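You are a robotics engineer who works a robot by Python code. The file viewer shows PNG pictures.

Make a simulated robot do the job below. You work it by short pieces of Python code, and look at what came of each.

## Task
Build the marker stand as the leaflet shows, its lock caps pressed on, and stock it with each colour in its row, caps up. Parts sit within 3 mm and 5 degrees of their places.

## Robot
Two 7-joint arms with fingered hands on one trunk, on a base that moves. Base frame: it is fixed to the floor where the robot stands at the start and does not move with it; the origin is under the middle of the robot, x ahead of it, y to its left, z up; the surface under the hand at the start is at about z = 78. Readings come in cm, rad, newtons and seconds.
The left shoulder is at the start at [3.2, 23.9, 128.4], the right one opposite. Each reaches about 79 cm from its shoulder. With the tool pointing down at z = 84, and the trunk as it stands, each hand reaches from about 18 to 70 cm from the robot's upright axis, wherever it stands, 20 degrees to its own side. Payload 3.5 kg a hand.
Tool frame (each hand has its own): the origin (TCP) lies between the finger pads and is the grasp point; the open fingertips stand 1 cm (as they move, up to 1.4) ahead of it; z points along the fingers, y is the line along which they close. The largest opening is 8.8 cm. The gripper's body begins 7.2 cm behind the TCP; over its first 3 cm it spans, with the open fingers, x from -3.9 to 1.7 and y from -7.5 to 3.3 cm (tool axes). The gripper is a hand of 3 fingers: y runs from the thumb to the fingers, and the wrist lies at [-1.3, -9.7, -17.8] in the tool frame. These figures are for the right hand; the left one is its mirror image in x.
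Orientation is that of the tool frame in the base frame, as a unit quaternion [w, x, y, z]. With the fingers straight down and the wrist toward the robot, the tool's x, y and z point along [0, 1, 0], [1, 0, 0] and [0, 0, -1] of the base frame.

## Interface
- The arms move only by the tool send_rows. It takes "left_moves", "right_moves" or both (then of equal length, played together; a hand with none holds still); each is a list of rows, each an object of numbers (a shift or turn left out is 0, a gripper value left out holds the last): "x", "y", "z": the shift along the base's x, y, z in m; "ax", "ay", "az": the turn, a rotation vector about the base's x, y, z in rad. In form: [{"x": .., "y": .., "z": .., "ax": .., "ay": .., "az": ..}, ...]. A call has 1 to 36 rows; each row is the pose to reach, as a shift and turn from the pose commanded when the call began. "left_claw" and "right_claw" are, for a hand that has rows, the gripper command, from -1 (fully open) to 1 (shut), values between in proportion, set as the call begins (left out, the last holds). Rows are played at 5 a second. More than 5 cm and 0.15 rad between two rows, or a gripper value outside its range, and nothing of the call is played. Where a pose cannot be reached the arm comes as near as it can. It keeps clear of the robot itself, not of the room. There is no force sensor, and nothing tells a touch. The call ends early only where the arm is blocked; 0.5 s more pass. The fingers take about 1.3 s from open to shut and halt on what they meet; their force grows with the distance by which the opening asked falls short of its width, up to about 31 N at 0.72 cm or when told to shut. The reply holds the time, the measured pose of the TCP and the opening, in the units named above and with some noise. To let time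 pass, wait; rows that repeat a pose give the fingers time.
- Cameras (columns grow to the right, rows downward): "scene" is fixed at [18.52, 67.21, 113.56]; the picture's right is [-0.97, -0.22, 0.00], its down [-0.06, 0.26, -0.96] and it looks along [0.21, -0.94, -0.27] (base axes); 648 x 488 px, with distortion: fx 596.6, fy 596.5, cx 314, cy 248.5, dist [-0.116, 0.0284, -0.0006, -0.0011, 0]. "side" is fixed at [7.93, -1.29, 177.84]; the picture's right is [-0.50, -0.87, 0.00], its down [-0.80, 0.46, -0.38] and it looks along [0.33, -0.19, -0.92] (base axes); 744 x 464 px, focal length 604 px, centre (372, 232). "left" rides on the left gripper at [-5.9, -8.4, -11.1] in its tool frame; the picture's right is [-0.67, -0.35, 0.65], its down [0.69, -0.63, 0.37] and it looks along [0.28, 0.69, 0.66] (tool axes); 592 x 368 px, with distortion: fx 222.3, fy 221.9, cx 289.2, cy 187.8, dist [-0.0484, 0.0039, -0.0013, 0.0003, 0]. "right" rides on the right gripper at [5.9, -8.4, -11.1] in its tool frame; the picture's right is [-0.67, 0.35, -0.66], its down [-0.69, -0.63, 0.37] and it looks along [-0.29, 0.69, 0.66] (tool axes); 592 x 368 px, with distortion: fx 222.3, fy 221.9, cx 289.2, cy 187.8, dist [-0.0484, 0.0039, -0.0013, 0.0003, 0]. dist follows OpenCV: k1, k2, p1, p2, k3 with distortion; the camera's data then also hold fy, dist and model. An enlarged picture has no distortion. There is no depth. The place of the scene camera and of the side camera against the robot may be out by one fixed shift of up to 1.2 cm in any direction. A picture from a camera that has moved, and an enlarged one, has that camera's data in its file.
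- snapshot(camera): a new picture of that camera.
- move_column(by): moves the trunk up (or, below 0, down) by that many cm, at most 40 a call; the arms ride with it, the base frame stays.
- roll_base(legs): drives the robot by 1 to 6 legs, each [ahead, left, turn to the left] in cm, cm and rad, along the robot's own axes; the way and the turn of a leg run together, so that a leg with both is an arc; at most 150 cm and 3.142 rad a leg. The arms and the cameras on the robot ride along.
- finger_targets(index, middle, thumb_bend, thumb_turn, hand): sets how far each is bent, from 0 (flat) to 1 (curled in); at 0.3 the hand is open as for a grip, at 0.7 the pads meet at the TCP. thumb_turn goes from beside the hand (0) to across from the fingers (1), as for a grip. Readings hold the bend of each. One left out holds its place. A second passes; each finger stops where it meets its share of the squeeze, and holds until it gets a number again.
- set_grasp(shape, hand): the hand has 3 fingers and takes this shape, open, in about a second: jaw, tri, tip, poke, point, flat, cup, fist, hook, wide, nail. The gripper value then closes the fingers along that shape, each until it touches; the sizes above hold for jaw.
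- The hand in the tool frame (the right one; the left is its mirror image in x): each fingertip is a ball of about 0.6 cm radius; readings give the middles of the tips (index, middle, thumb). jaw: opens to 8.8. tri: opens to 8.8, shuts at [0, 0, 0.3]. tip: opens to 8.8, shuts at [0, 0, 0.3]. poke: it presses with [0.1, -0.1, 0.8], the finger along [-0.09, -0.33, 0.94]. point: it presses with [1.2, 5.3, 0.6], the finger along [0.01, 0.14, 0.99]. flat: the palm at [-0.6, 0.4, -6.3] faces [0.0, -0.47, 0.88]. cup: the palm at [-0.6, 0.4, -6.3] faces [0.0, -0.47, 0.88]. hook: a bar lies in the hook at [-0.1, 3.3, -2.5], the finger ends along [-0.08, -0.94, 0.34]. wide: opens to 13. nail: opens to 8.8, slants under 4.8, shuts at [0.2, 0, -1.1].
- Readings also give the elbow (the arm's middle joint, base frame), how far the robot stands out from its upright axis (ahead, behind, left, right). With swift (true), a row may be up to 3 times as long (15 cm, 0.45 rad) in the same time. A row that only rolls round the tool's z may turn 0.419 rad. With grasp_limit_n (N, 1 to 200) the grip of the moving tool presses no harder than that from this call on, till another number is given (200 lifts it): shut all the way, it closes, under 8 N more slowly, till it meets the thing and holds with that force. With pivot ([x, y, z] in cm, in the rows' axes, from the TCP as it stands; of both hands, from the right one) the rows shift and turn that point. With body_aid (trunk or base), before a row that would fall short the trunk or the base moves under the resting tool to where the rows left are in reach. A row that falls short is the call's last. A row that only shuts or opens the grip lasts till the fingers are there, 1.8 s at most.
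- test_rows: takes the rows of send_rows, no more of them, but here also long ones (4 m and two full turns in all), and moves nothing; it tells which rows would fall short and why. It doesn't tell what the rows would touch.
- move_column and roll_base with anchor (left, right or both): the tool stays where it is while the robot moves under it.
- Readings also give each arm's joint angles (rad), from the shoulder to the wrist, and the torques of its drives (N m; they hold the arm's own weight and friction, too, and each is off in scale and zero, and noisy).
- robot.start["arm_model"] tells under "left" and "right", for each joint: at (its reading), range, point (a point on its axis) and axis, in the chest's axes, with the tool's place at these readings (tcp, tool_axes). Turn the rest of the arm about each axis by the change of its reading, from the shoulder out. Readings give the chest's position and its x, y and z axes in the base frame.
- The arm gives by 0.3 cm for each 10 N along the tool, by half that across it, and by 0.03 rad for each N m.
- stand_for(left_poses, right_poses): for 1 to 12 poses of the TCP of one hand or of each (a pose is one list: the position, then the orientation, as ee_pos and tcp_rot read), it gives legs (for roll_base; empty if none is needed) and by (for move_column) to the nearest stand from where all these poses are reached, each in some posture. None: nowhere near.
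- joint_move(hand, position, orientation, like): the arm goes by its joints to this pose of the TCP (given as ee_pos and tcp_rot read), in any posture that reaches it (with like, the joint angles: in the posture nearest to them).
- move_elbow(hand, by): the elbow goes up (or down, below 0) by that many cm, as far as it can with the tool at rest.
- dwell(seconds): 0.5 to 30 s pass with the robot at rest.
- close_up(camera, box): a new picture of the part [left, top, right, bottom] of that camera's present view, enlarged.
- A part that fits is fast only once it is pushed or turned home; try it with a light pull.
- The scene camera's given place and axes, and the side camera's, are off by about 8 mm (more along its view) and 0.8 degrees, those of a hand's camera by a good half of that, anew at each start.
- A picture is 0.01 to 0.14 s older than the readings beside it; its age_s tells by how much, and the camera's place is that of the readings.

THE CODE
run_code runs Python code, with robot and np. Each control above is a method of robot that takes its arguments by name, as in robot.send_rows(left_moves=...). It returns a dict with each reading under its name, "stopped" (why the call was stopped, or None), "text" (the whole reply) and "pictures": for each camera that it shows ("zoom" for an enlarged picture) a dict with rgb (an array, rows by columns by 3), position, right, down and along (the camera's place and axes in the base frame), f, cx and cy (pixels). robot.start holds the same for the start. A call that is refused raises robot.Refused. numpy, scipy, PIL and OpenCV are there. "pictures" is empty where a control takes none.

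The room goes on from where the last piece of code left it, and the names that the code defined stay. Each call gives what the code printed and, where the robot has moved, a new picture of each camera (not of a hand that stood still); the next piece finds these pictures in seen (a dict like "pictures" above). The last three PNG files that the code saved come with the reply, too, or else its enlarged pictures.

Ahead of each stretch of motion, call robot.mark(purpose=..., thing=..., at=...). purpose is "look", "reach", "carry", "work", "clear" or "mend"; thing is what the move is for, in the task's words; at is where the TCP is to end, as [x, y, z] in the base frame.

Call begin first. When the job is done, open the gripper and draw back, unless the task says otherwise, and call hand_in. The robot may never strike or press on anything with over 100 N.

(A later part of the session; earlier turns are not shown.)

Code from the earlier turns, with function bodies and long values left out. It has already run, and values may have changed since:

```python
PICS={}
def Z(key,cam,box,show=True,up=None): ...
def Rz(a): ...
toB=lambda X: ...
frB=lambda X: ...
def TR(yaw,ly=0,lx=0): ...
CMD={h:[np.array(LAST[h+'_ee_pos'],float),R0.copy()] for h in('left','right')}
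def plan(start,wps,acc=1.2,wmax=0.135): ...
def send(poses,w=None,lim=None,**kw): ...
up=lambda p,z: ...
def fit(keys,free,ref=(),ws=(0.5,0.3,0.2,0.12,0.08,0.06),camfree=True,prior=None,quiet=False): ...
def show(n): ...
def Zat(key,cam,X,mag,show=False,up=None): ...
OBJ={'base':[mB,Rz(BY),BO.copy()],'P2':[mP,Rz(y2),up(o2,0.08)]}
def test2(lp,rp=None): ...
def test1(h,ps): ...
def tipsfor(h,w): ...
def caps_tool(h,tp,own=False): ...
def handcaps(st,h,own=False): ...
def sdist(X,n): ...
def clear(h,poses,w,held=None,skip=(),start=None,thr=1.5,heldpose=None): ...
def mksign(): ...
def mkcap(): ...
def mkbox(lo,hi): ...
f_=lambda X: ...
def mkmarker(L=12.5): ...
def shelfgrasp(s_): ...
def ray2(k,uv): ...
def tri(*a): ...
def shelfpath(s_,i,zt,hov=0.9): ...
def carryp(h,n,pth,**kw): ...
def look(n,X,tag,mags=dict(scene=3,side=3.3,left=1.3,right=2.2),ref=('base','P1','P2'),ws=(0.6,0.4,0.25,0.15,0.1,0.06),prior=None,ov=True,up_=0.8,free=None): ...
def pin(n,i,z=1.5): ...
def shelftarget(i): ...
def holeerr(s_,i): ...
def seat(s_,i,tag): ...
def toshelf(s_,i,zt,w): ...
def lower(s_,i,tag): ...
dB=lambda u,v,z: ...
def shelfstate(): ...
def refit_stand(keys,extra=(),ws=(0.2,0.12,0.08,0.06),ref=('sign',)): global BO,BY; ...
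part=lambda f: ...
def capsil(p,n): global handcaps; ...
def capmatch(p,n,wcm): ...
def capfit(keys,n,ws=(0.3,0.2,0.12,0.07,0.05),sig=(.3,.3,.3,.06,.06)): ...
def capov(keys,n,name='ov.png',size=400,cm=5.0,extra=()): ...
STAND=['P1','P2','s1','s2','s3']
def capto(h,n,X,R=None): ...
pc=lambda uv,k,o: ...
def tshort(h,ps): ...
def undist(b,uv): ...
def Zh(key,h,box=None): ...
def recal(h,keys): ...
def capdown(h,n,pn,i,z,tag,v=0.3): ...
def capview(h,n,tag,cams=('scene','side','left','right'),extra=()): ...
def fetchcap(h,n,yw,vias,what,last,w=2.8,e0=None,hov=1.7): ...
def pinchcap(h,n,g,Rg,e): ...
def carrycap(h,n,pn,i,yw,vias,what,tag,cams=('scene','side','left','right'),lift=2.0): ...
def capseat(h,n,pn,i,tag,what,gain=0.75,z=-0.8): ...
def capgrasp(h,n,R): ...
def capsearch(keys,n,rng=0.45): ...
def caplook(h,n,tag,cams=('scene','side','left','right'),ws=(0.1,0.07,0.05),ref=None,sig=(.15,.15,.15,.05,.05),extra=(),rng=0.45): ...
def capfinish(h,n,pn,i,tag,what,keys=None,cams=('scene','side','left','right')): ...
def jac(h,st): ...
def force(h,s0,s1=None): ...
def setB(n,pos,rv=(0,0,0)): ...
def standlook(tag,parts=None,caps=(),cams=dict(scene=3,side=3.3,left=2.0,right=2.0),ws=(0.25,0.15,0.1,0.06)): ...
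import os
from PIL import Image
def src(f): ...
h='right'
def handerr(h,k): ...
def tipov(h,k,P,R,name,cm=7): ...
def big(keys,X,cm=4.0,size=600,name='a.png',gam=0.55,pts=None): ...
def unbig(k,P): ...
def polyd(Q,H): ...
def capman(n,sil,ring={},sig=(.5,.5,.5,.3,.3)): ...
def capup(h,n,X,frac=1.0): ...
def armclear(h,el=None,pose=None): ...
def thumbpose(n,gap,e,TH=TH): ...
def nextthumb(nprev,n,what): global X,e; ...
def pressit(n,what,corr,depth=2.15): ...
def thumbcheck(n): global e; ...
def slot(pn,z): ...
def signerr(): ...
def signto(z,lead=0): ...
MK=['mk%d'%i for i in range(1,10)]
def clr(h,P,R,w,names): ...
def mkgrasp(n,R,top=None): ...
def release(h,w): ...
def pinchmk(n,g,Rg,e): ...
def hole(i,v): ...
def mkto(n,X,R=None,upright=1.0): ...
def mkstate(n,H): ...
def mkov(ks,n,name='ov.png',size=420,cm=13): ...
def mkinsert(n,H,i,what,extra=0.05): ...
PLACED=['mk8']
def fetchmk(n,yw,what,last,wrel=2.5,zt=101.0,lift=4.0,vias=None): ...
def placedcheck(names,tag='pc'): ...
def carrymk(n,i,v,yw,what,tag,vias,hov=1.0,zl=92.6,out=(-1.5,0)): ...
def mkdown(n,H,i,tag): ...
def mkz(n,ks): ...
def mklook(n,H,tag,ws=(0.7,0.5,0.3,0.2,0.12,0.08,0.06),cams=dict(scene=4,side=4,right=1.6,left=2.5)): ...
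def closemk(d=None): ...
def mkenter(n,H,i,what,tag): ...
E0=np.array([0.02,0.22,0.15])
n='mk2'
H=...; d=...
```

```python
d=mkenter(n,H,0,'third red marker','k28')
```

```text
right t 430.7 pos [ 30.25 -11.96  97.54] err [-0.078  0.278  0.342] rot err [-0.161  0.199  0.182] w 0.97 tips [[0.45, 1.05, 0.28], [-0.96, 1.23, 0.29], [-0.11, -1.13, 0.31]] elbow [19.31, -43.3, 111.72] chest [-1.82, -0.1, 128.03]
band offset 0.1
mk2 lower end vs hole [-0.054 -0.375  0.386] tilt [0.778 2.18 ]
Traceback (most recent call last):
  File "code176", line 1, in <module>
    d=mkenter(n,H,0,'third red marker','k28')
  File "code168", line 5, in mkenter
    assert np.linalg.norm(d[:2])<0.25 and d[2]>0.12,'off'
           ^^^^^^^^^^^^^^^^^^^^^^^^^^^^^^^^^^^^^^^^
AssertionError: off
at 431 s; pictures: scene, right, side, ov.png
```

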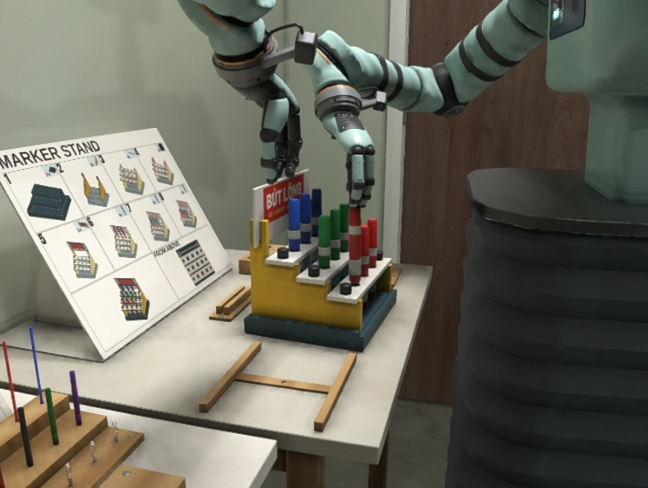

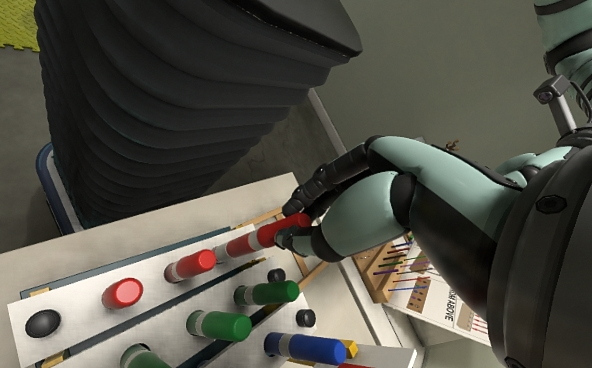

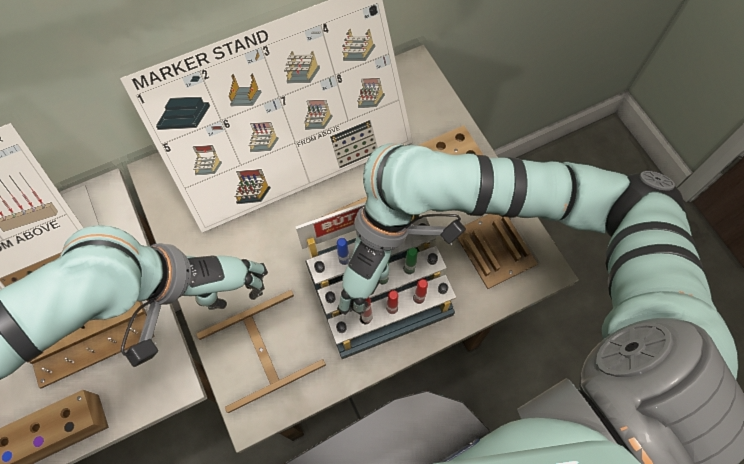

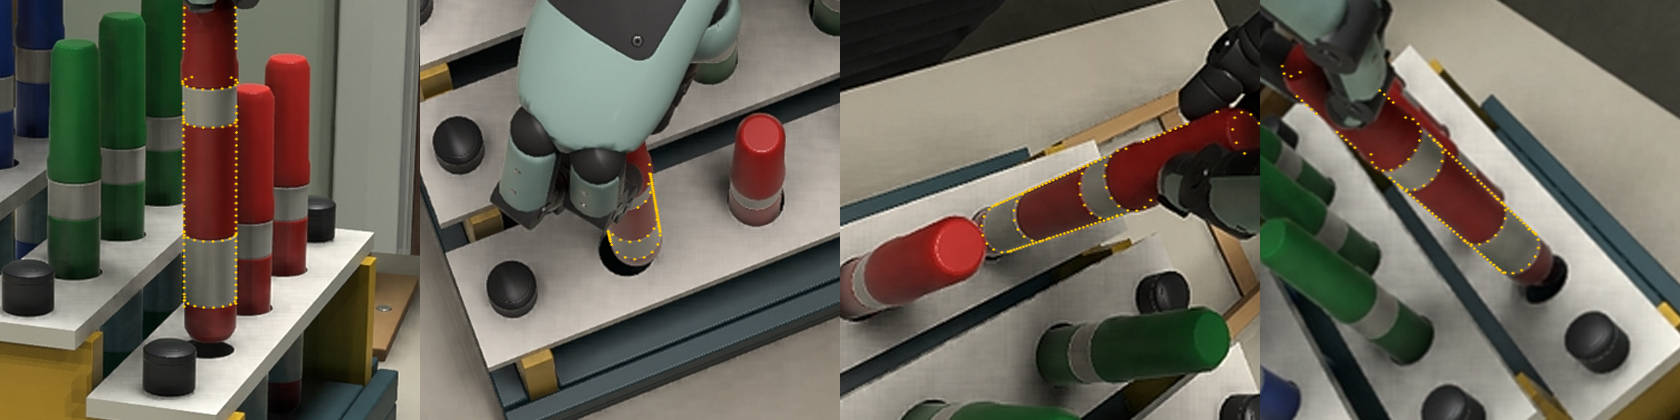

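```python
d=mkenter(n,H,0,'third red marker','k29')
```

```text
right t 431.5 pos [ 30.41 -11.66  97.57] err [-0.024  0.215  0.408] rot err [-0.137  0.087  0.182] w 0.85 tips [[0.52, 1.12, 0.31], [-0.88, 1.17, 0.35], [0.06, -0.97, 0.31]] elbow [19.37, -43.39, 111.57] chest [-1.82, -0.1, 128.03]
band offset 0.1
mk2 lower end vs hole [-0.156 -0.063  0.37 ] tilt [1.199 1.991]
right t 432.8 pos [ 30.59 -11.61  96.38] err [-0.007  0.224  0.388] rot err [-0.161  0.199  0.182] w 0.85 tips [[0.52, 1.12, 0.31], [-0.9, 1.22, 0.27], [0.06, -0.97, 0.31]] elbow [19.29, -43.07, 111.3] chest [-1.82, -0.11, 128.03]
band offset 0.0
mk2 lower end vs hole [ 0.093 -0.023 -0.83 ] tilt [1.007 2.301]
rows 1 clearances {('hand', 'mk4'): (0.91, 0, 'seg12')}
right t 434.2 pos [ 30.13 -11.91  92.01] err [-0.129  0.293  0.315] rot err [-0.165 -0.018  0.069] w 0.92 tips [[0.52, 1.12, 0.31], [-0.9, 1.22, 0.27], [0.0, -1.04, 0.23]] elbow [16.27, -42.53, 108.5] chest [-1.86, -0.11, 128.03]
force [1.785 2.243 0.017]
band offset 0.0
mk2 lower end vs hole [ 0.193 -0.238 -5.053] tilt [-1.406  1.622]
at 434 s; pictures: scene, right, side, ov.png
```

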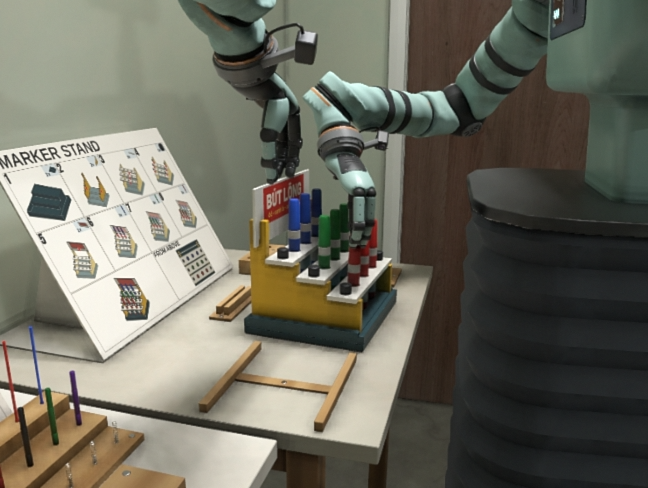

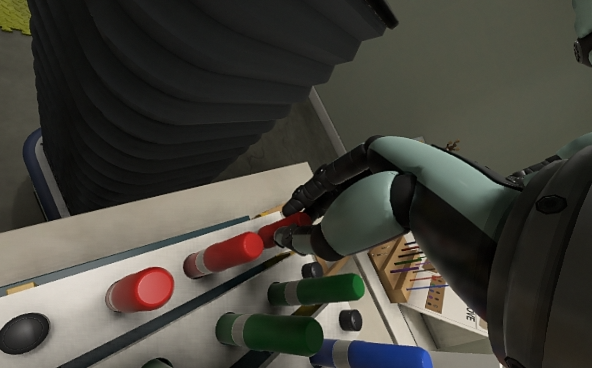

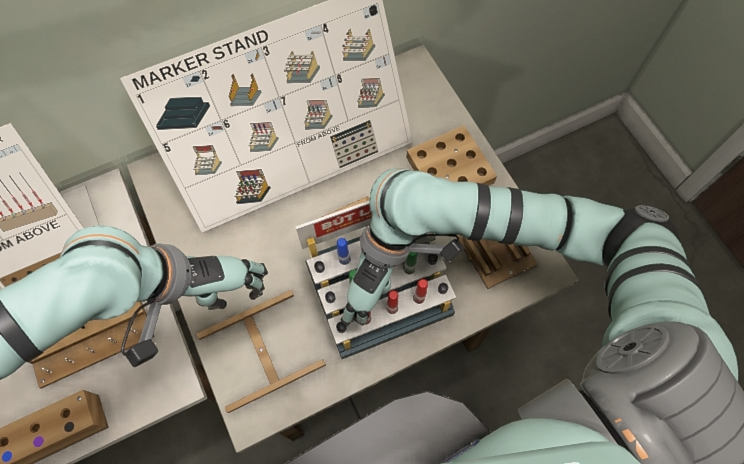

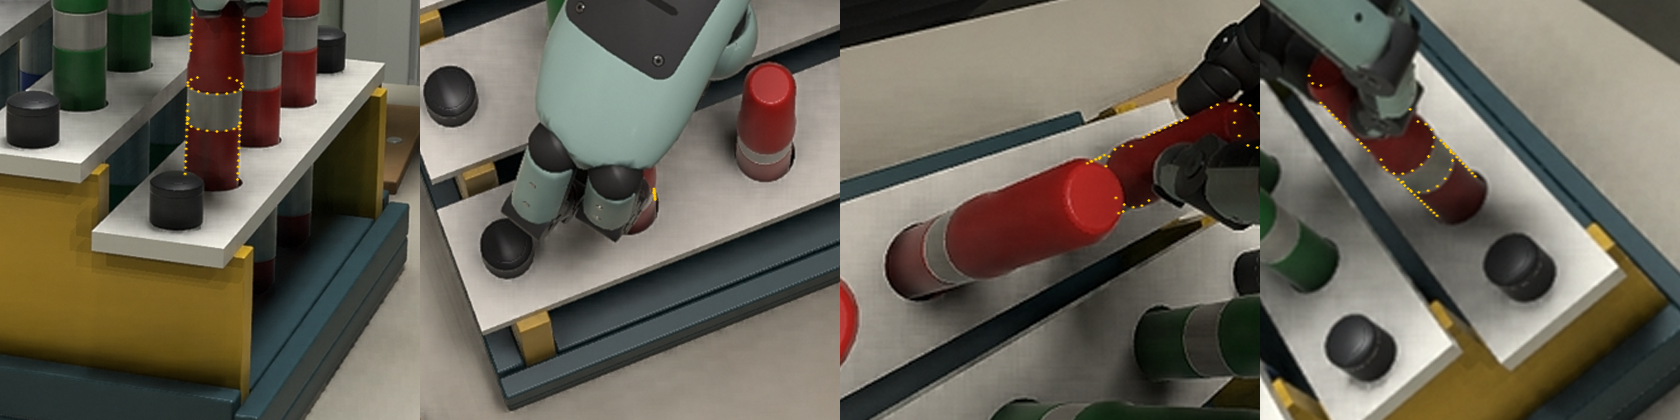

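```python
c=CMD[h][0].copy();end=np.array([33,-38,103.])
pth=plan(CMD[h],[(up(c,6.5),None,1.6,1.5),(frB([-5,-10,101.5]),TR(100),3.5,4.0),(end,TR(80),3.5)])
clear(h,[(p+E0,R) for p,R in pth],2.5,start=(c+E0,CMD[h][1]));assert tshort(h,pth)
robot.mark(purpose='clear',thing='third red marker',at=[float(x) for x in end]);release(h,2.5);send({h:pth})
X=frB([0,0,88.5]);ks=[]
for c_,m_ in dict(scene=2.8,side=3.2,left=1.8,right=1.8).items(): Zat('f'+c_,c_,X,m_);ks.append('f'+c_)
fit(ks,STAND+['sign']+MK,['base'],ws=(0.25,0.15,0.1,0.06),prior={k:[.5,.5,.5,.05,.05,.001] for k in MK},quiet=True)
for k in STAND+['sign']: show(k)
for k in PLACED:
    m,R,t=OBJ[k];print(k,'top',toB(t),'mid',toB(t-6.3*R[:,2]),'tilt',np.degrees(R[:,2]@Rz(BY))[:2])
for k in('fscene','fside','fright'): Image.fromarray(PICS[k]['rgb']).resize((int(PICS[k]['rgb'].shape[1]*1.7),int(PICS[k]['rgb'].shape[0]*1.7)),Image.BICUBIC).save(k+'.png')
```

```text
rows 14 clearances {('hand', 'mk4'): (1.06, 0, 'seg12'), ('hand', 'mk2'): (0.21, 0, 'seg5')}
every row is in reac
right t 435.5 pos [ 30.15 -11.92  91.98] err [-0.109  0.283  0.285] rot err [-0.028 -0.105  0.069] w 2.3 tips [[0.49, 1.75, 0.33], [-0.97, 1.87, 0.28], [-0.03, -1.99, 0.37]] elbow [16.27, -42.53, 108.5] chest [-1.85, -0.1, 128.02]
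right t 439.4 pos [ 32.99 -37.7  103.29] err [-0.01  0.3   0.29] rot err [ 0.114 -0.01   0.244] w 2.35 tips [[0.49, 1.75, 0.33], [-0.97, 1.87, 0.28], [-0.03, -1.99, 0.37]] elbow [4.5, -53.73, 123.64] chest [-1.87, -0.14, 128.2]
P1 in stand frame [-0.     8.487 79.208] rotvec deg [0.043 0.152 0.088]
P2 in stand frame [-0.012 -8.553 79.262] rotvec deg [-0.225  0.014 -0.138]
s1 in stand frame [ 3.29  -0.079 88.904] rotvec deg [-0.312 -0.817 -0.014]
s2 in stand frame [-1.232 -0.103 86.903] rotvec deg [-0.351 -0.947 -0.077]
s3 in stand frame [-5.662  0.014 84.887] rotvec deg [-0.238 -1.026 -0.105]
sign in stand frame [ 6.771 -0.019 90.998] rotvec deg [-0.093 -0.128 -0.153]
mk8 top [ 3.263 -4.707 97.025] mid [ 3.27  -4.678 90.725] tilt [-0.069 -0.261]
mk6 top [ 3.357  0.005 97.016] mid [ 3.315 -0.024 90.716] tilt [0.383 0.264]
mk1 top [ 3.223  4.548 97.005] mid [ 3.207  4.523 90.705] tilt [0.147 0.228]
mk7 top [-1.204 -4.727 95.013] mid [-1.225 -4.68  88.713] tilt [ 0.193 -0.432]
mk5 top [-1.289 -0.095 95.002] mid [-1.275 -0.144 88.703] tilt [-0.122  0.438]
mk3 top [-1.273  4.43  94.99 ] mid [-1.232  4.333 88.691] tilt [-0.376  0.883]
mk9 top [-5.684 -4.588 92.998] mid [-5.704 -4.614 86.698] tilt [0.178 0.236]
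mk4 top [-5.724  0.092 92.989] mid [-5.74   0.073 86.689] tilt [0.147 0.174]
mk2 top [-5.678  4.591 92.979] mid [-5.584  4.525 86.68 ] tilt [-0.854  0.596]
at 439 s; pictures: scene, right, side, fscene.png, fside.png, fright.png
```

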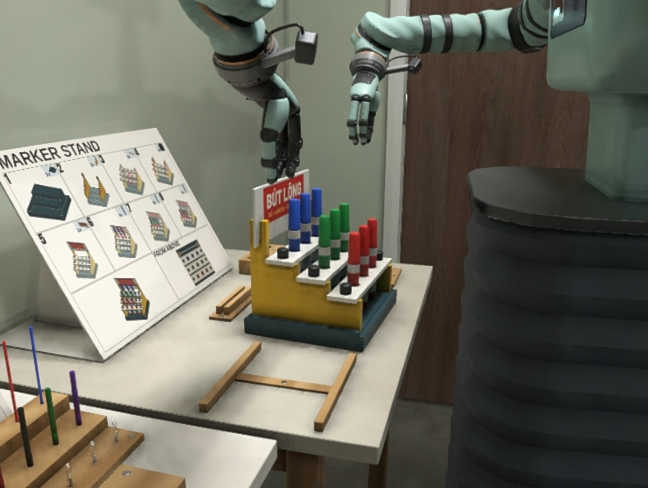

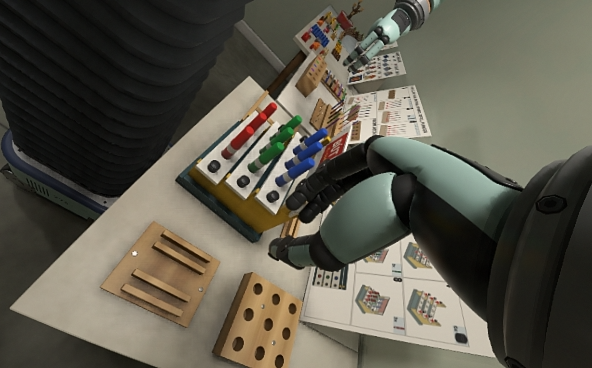

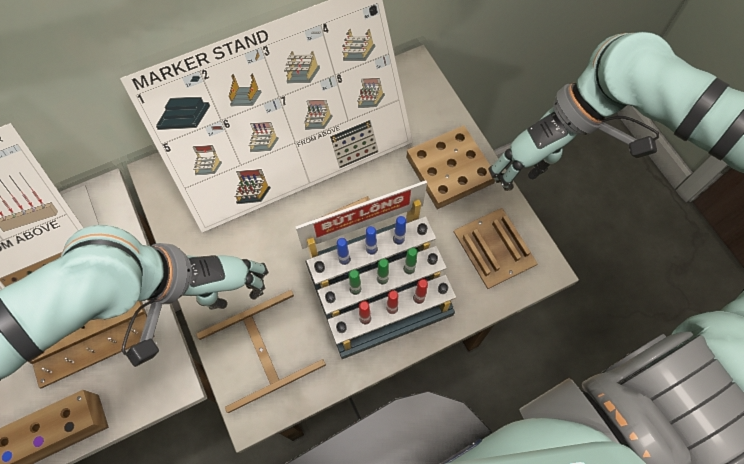

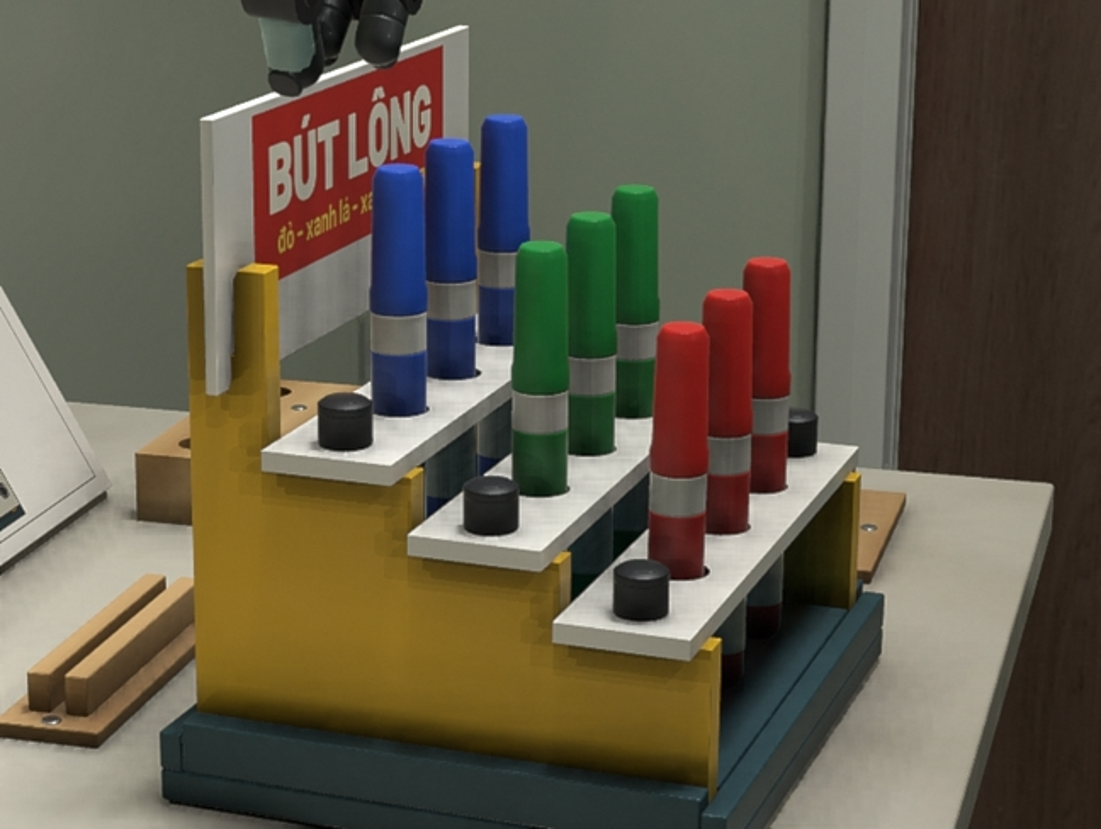

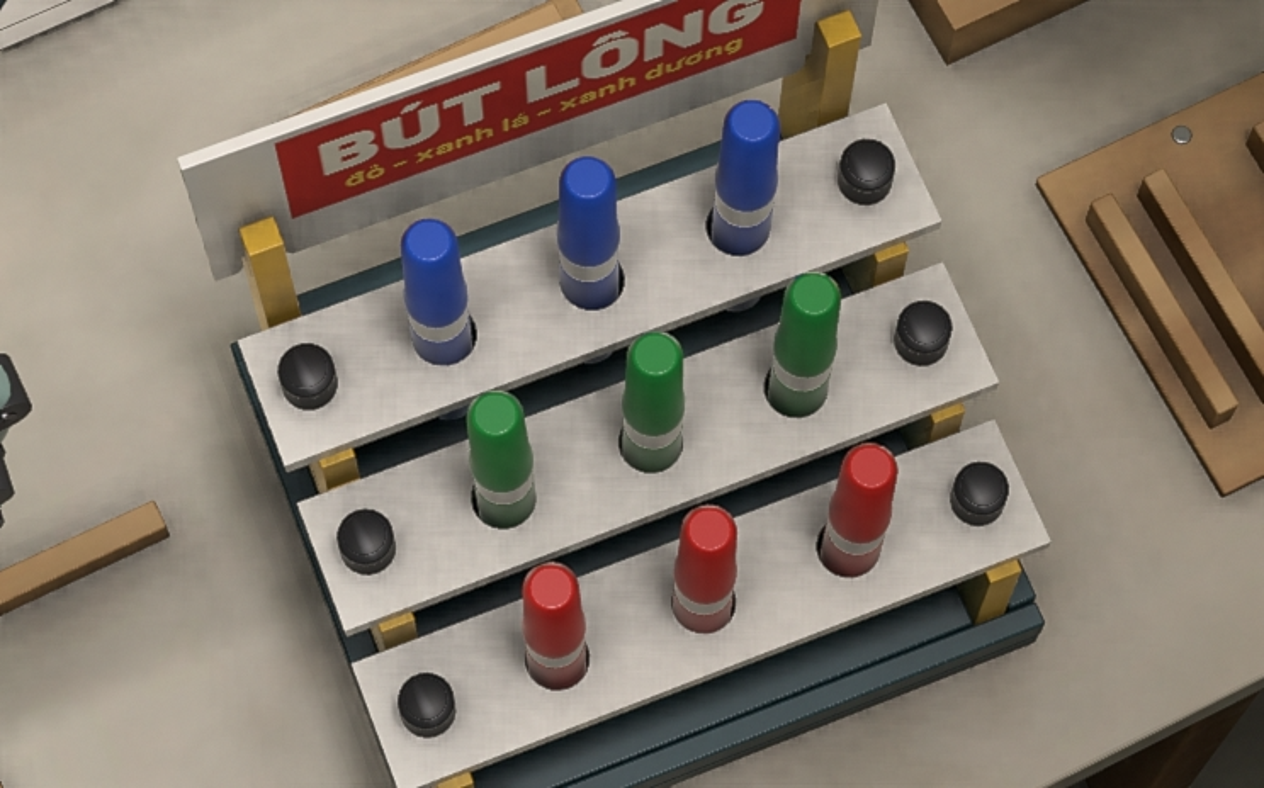

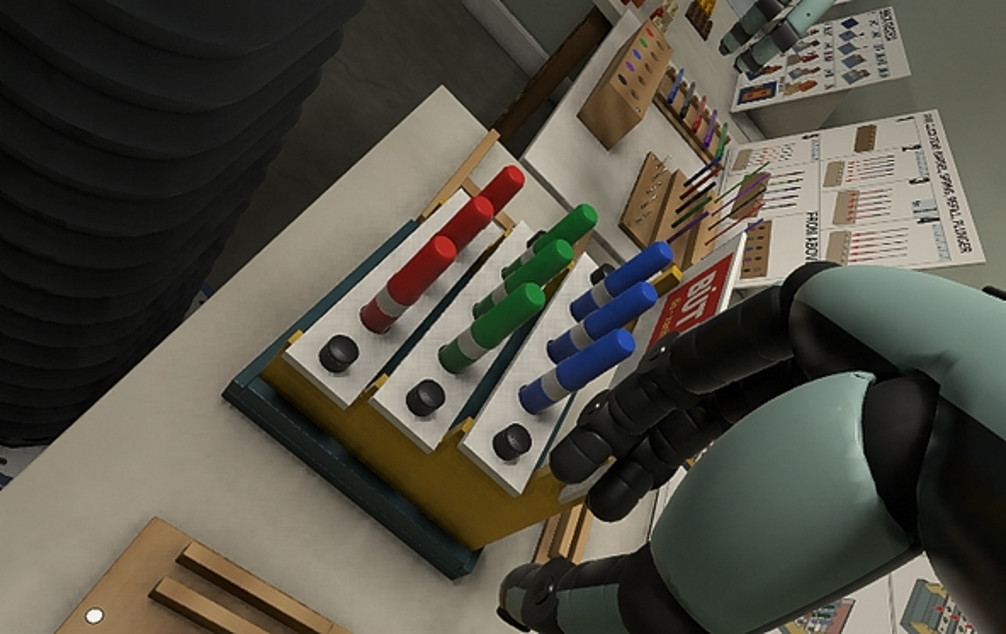

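```python
pl_=plan(CMD['left'],[(np.array([35,11,106.]),None,2.5)]);pr_=plan(CMD['right'],[(np.array([33,-40,105.]),None,0.7)])
assert tshort('left',pl_) and tshort('right',pr_)
robot.mark(purpose='clear',thing='marker stand',at=[35.,11.,106.])
send({'left':pl_,'right':pr_},{'left':8.8,'right':8.8},lim=200)
for cn,pn,i in(('cap1','P1',0),('cap2','P1',1),('cap3','P1',2),('cap5','P2',0),('cap4','P2',1),('cap6','P2',2)):
    OBJ[cn]=[OBJ[cn][0],np.eye(3),up(pin(pn,i),-0.83)]
for hh in('left','right'): Zat('z'+hh+'w',hh,frB([0,0,87]),2.0);fit(['z'+hh+'w'],[],STAND+['base'],ws=(0.35,0.2,0.12,0.08,0.06),quiet=True)
ims=[]
for cn,pn,i in(('cap1','P1',0),('cap2','P1',1),('cap3','P1',2),('cap5','P2',0),('cap4','P2',1),('cap6','P2',2)):
    cams=['scene','side','left'] if pn=='P1' else ['scene','side','right'];kk=[]
    for c_ in cams: Zat('z'+c_,c_,up(OBJ[cn][2],.6),6);kk.append('z'+c_)
    capfit(kk,cn,(0.15,0.1,0.07,0.05),(.15,.15,.15,.05,.05));print('   vs pin top',(OBJ[cn][2]-pin(pn,i))@Rz(BY))
    capov(kk,cn,size=220,cm=4,name='t.png');ims.append(np.array(Image.open('t.png')))
os.remove('t.png')
Image.fromarray(np.concatenate([np.concatenate(ims[:3],0),np.concatenate(ims[3:],0)],1)).save('caps.png')
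Z('lf','side',[295,100,410,180],show=True)
```

```text
every row is in reac
every row is in reac
left t 441.0 pos [ 34.76  10.94 106.08] err [-0.24 -0.06  0.08] rot err [-0.224  0.124 -0.158] w 8.07 tips [[-0.51, 4.8, 0.32], [0.96, 5.03, 0.34], [0.06, -4.93, 0.12]] elbow [24.25, 46.1, 129.42] chest [-1.89, -0.1, 128.2]
right t 441.0 pos [ 32.94 -39.69 105.46] err [-0.06  0.31  0.46] rot err [ 0.114 -0.01   0.244] w 8.23 tips [[0.46, 4.6, 0.33], [-1.04, 5.03, 0.41], [0.06, -4.99, 0.23]] elbow [3.89, -54.0, 125.05] chest [-1.89, -0.1, 128.2]
cap1 [('zscene', 93, 0.96), ('zside', 124, 0.99), ('zleft', 144, 0.98)] pos [-5.76   8.486 85.613] tilt [-0.31   0.135]
   vs pin top [-0.028  0.012 -0.73 ]
cap2 [('zscene', 75, 0.93), ('zside', 122, 0.99), ('zleft', 149, 1.0)] pos [-1.255  8.514 87.592] tilt [-0.691  0.362]
   vs pin top [-0.029  0.036 -0.74 ]
cap3 [('zscene', 102, 0.84), ('zside', 128, 0.99), ('zleft', 148, 0.99)] pos [ 3.263  8.476 89.587] tilt [-0.238  0.765]
   vs pin top [-0.016 -0.008 -0.743]
cap5 [('zscene', 62, 0.69), ('zside', 133, 0.98), ('zright', 134, 1.0)] pos [-5.782 -8.519 85.591] tilt [-0.272  0.624]
   vs pin top [-0.022 -0.007 -0.793]
cap4 [('zside', 134, 0.99), ('zright', 136, 0.96)] pos [-1.281 -8.515 87.616] tilt [ 0.267 -0.186]
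   vs pin top [-0.021 -0.001 -0.767]
cap6 [('zside', 135, 0.99), ('zright', 136, 0.96)] pos [ 3.23  -8.52  89.614] tilt [ 0.287 -0.397]
   vs pin top [-0.011 -0.002 -0.778]
at 455 s; pictures: scene, right, left, side, caps.png, lf.png
```

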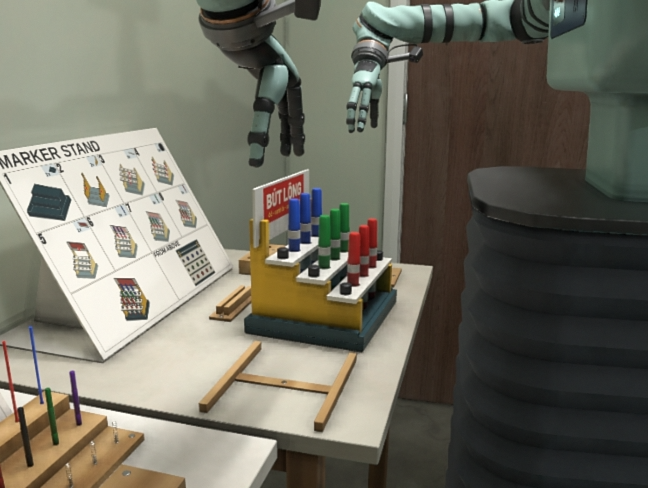

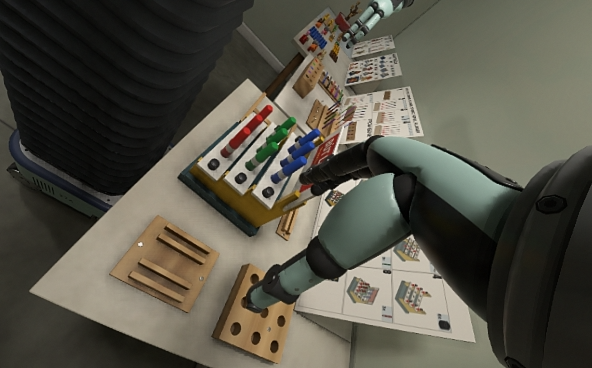

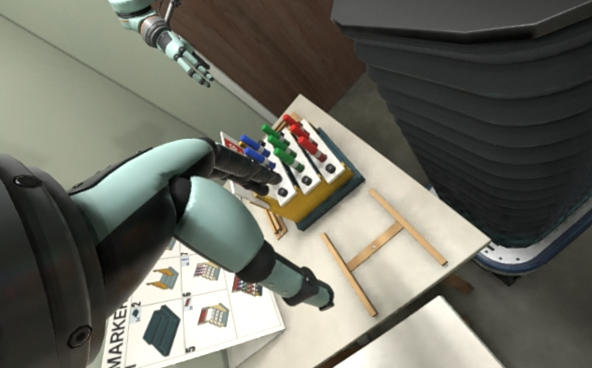

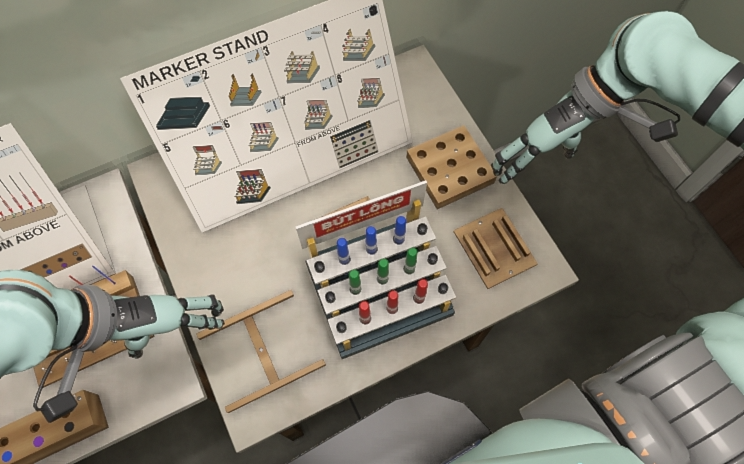

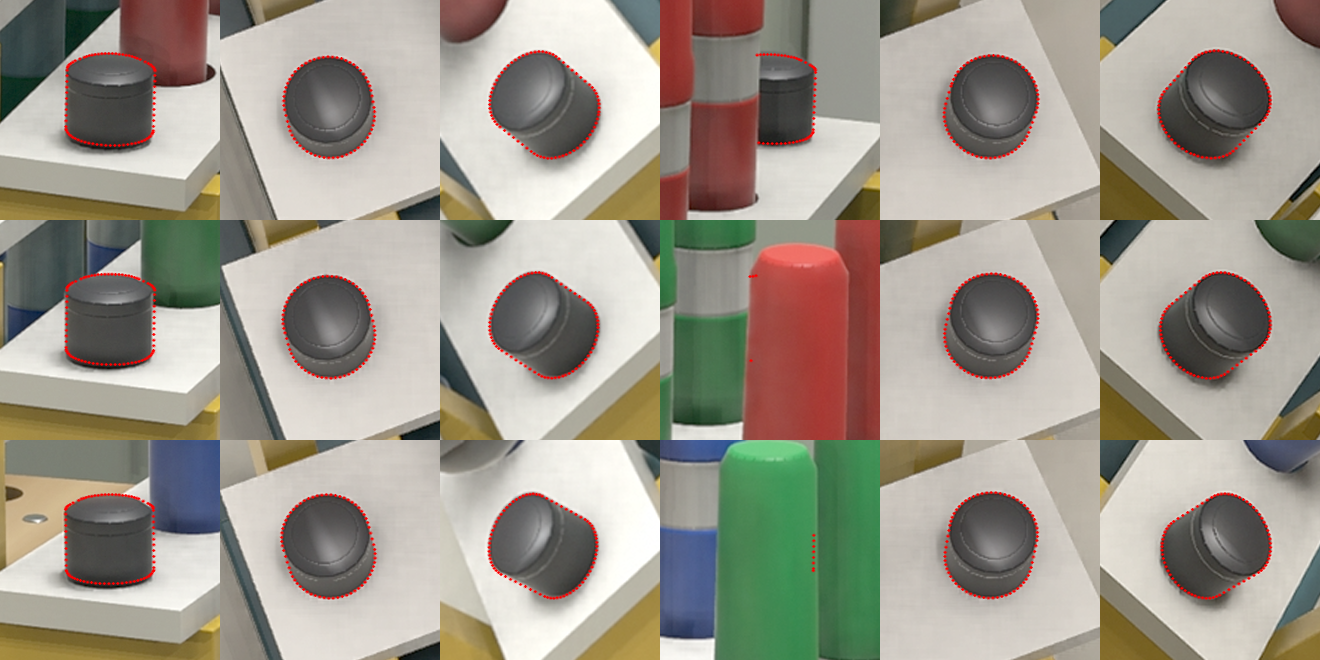

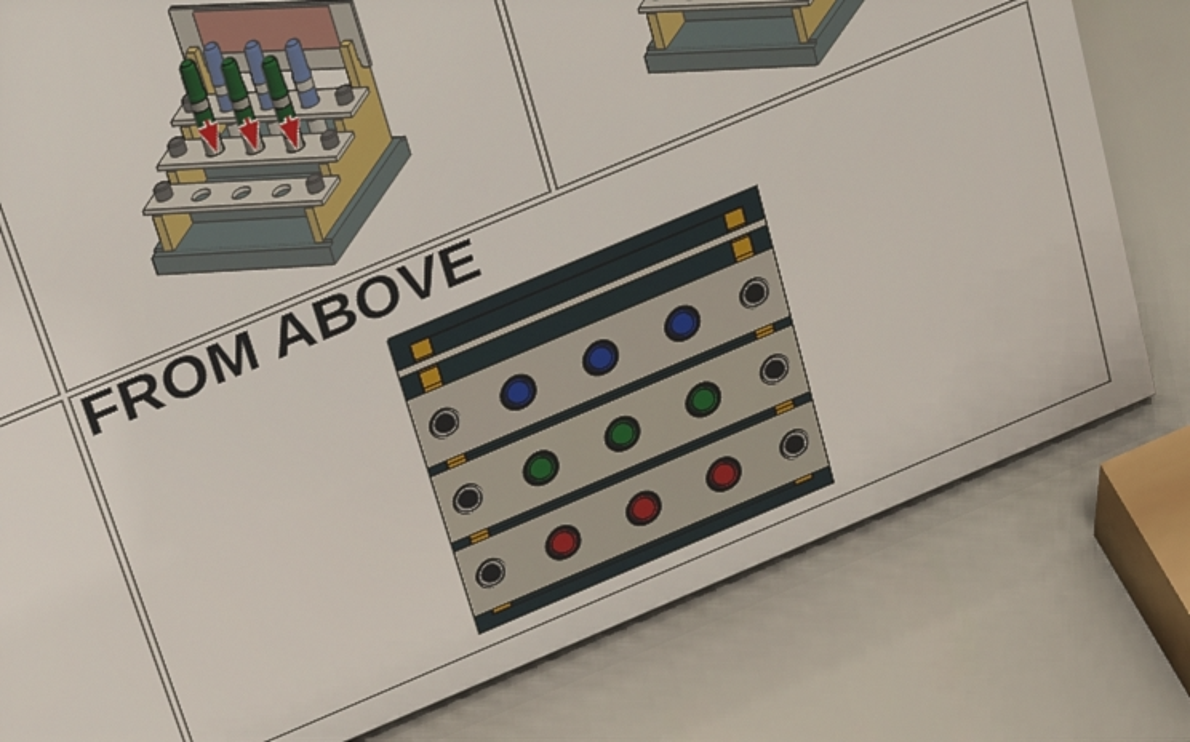

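Request:
hand_in()

```text
Handed in.
```

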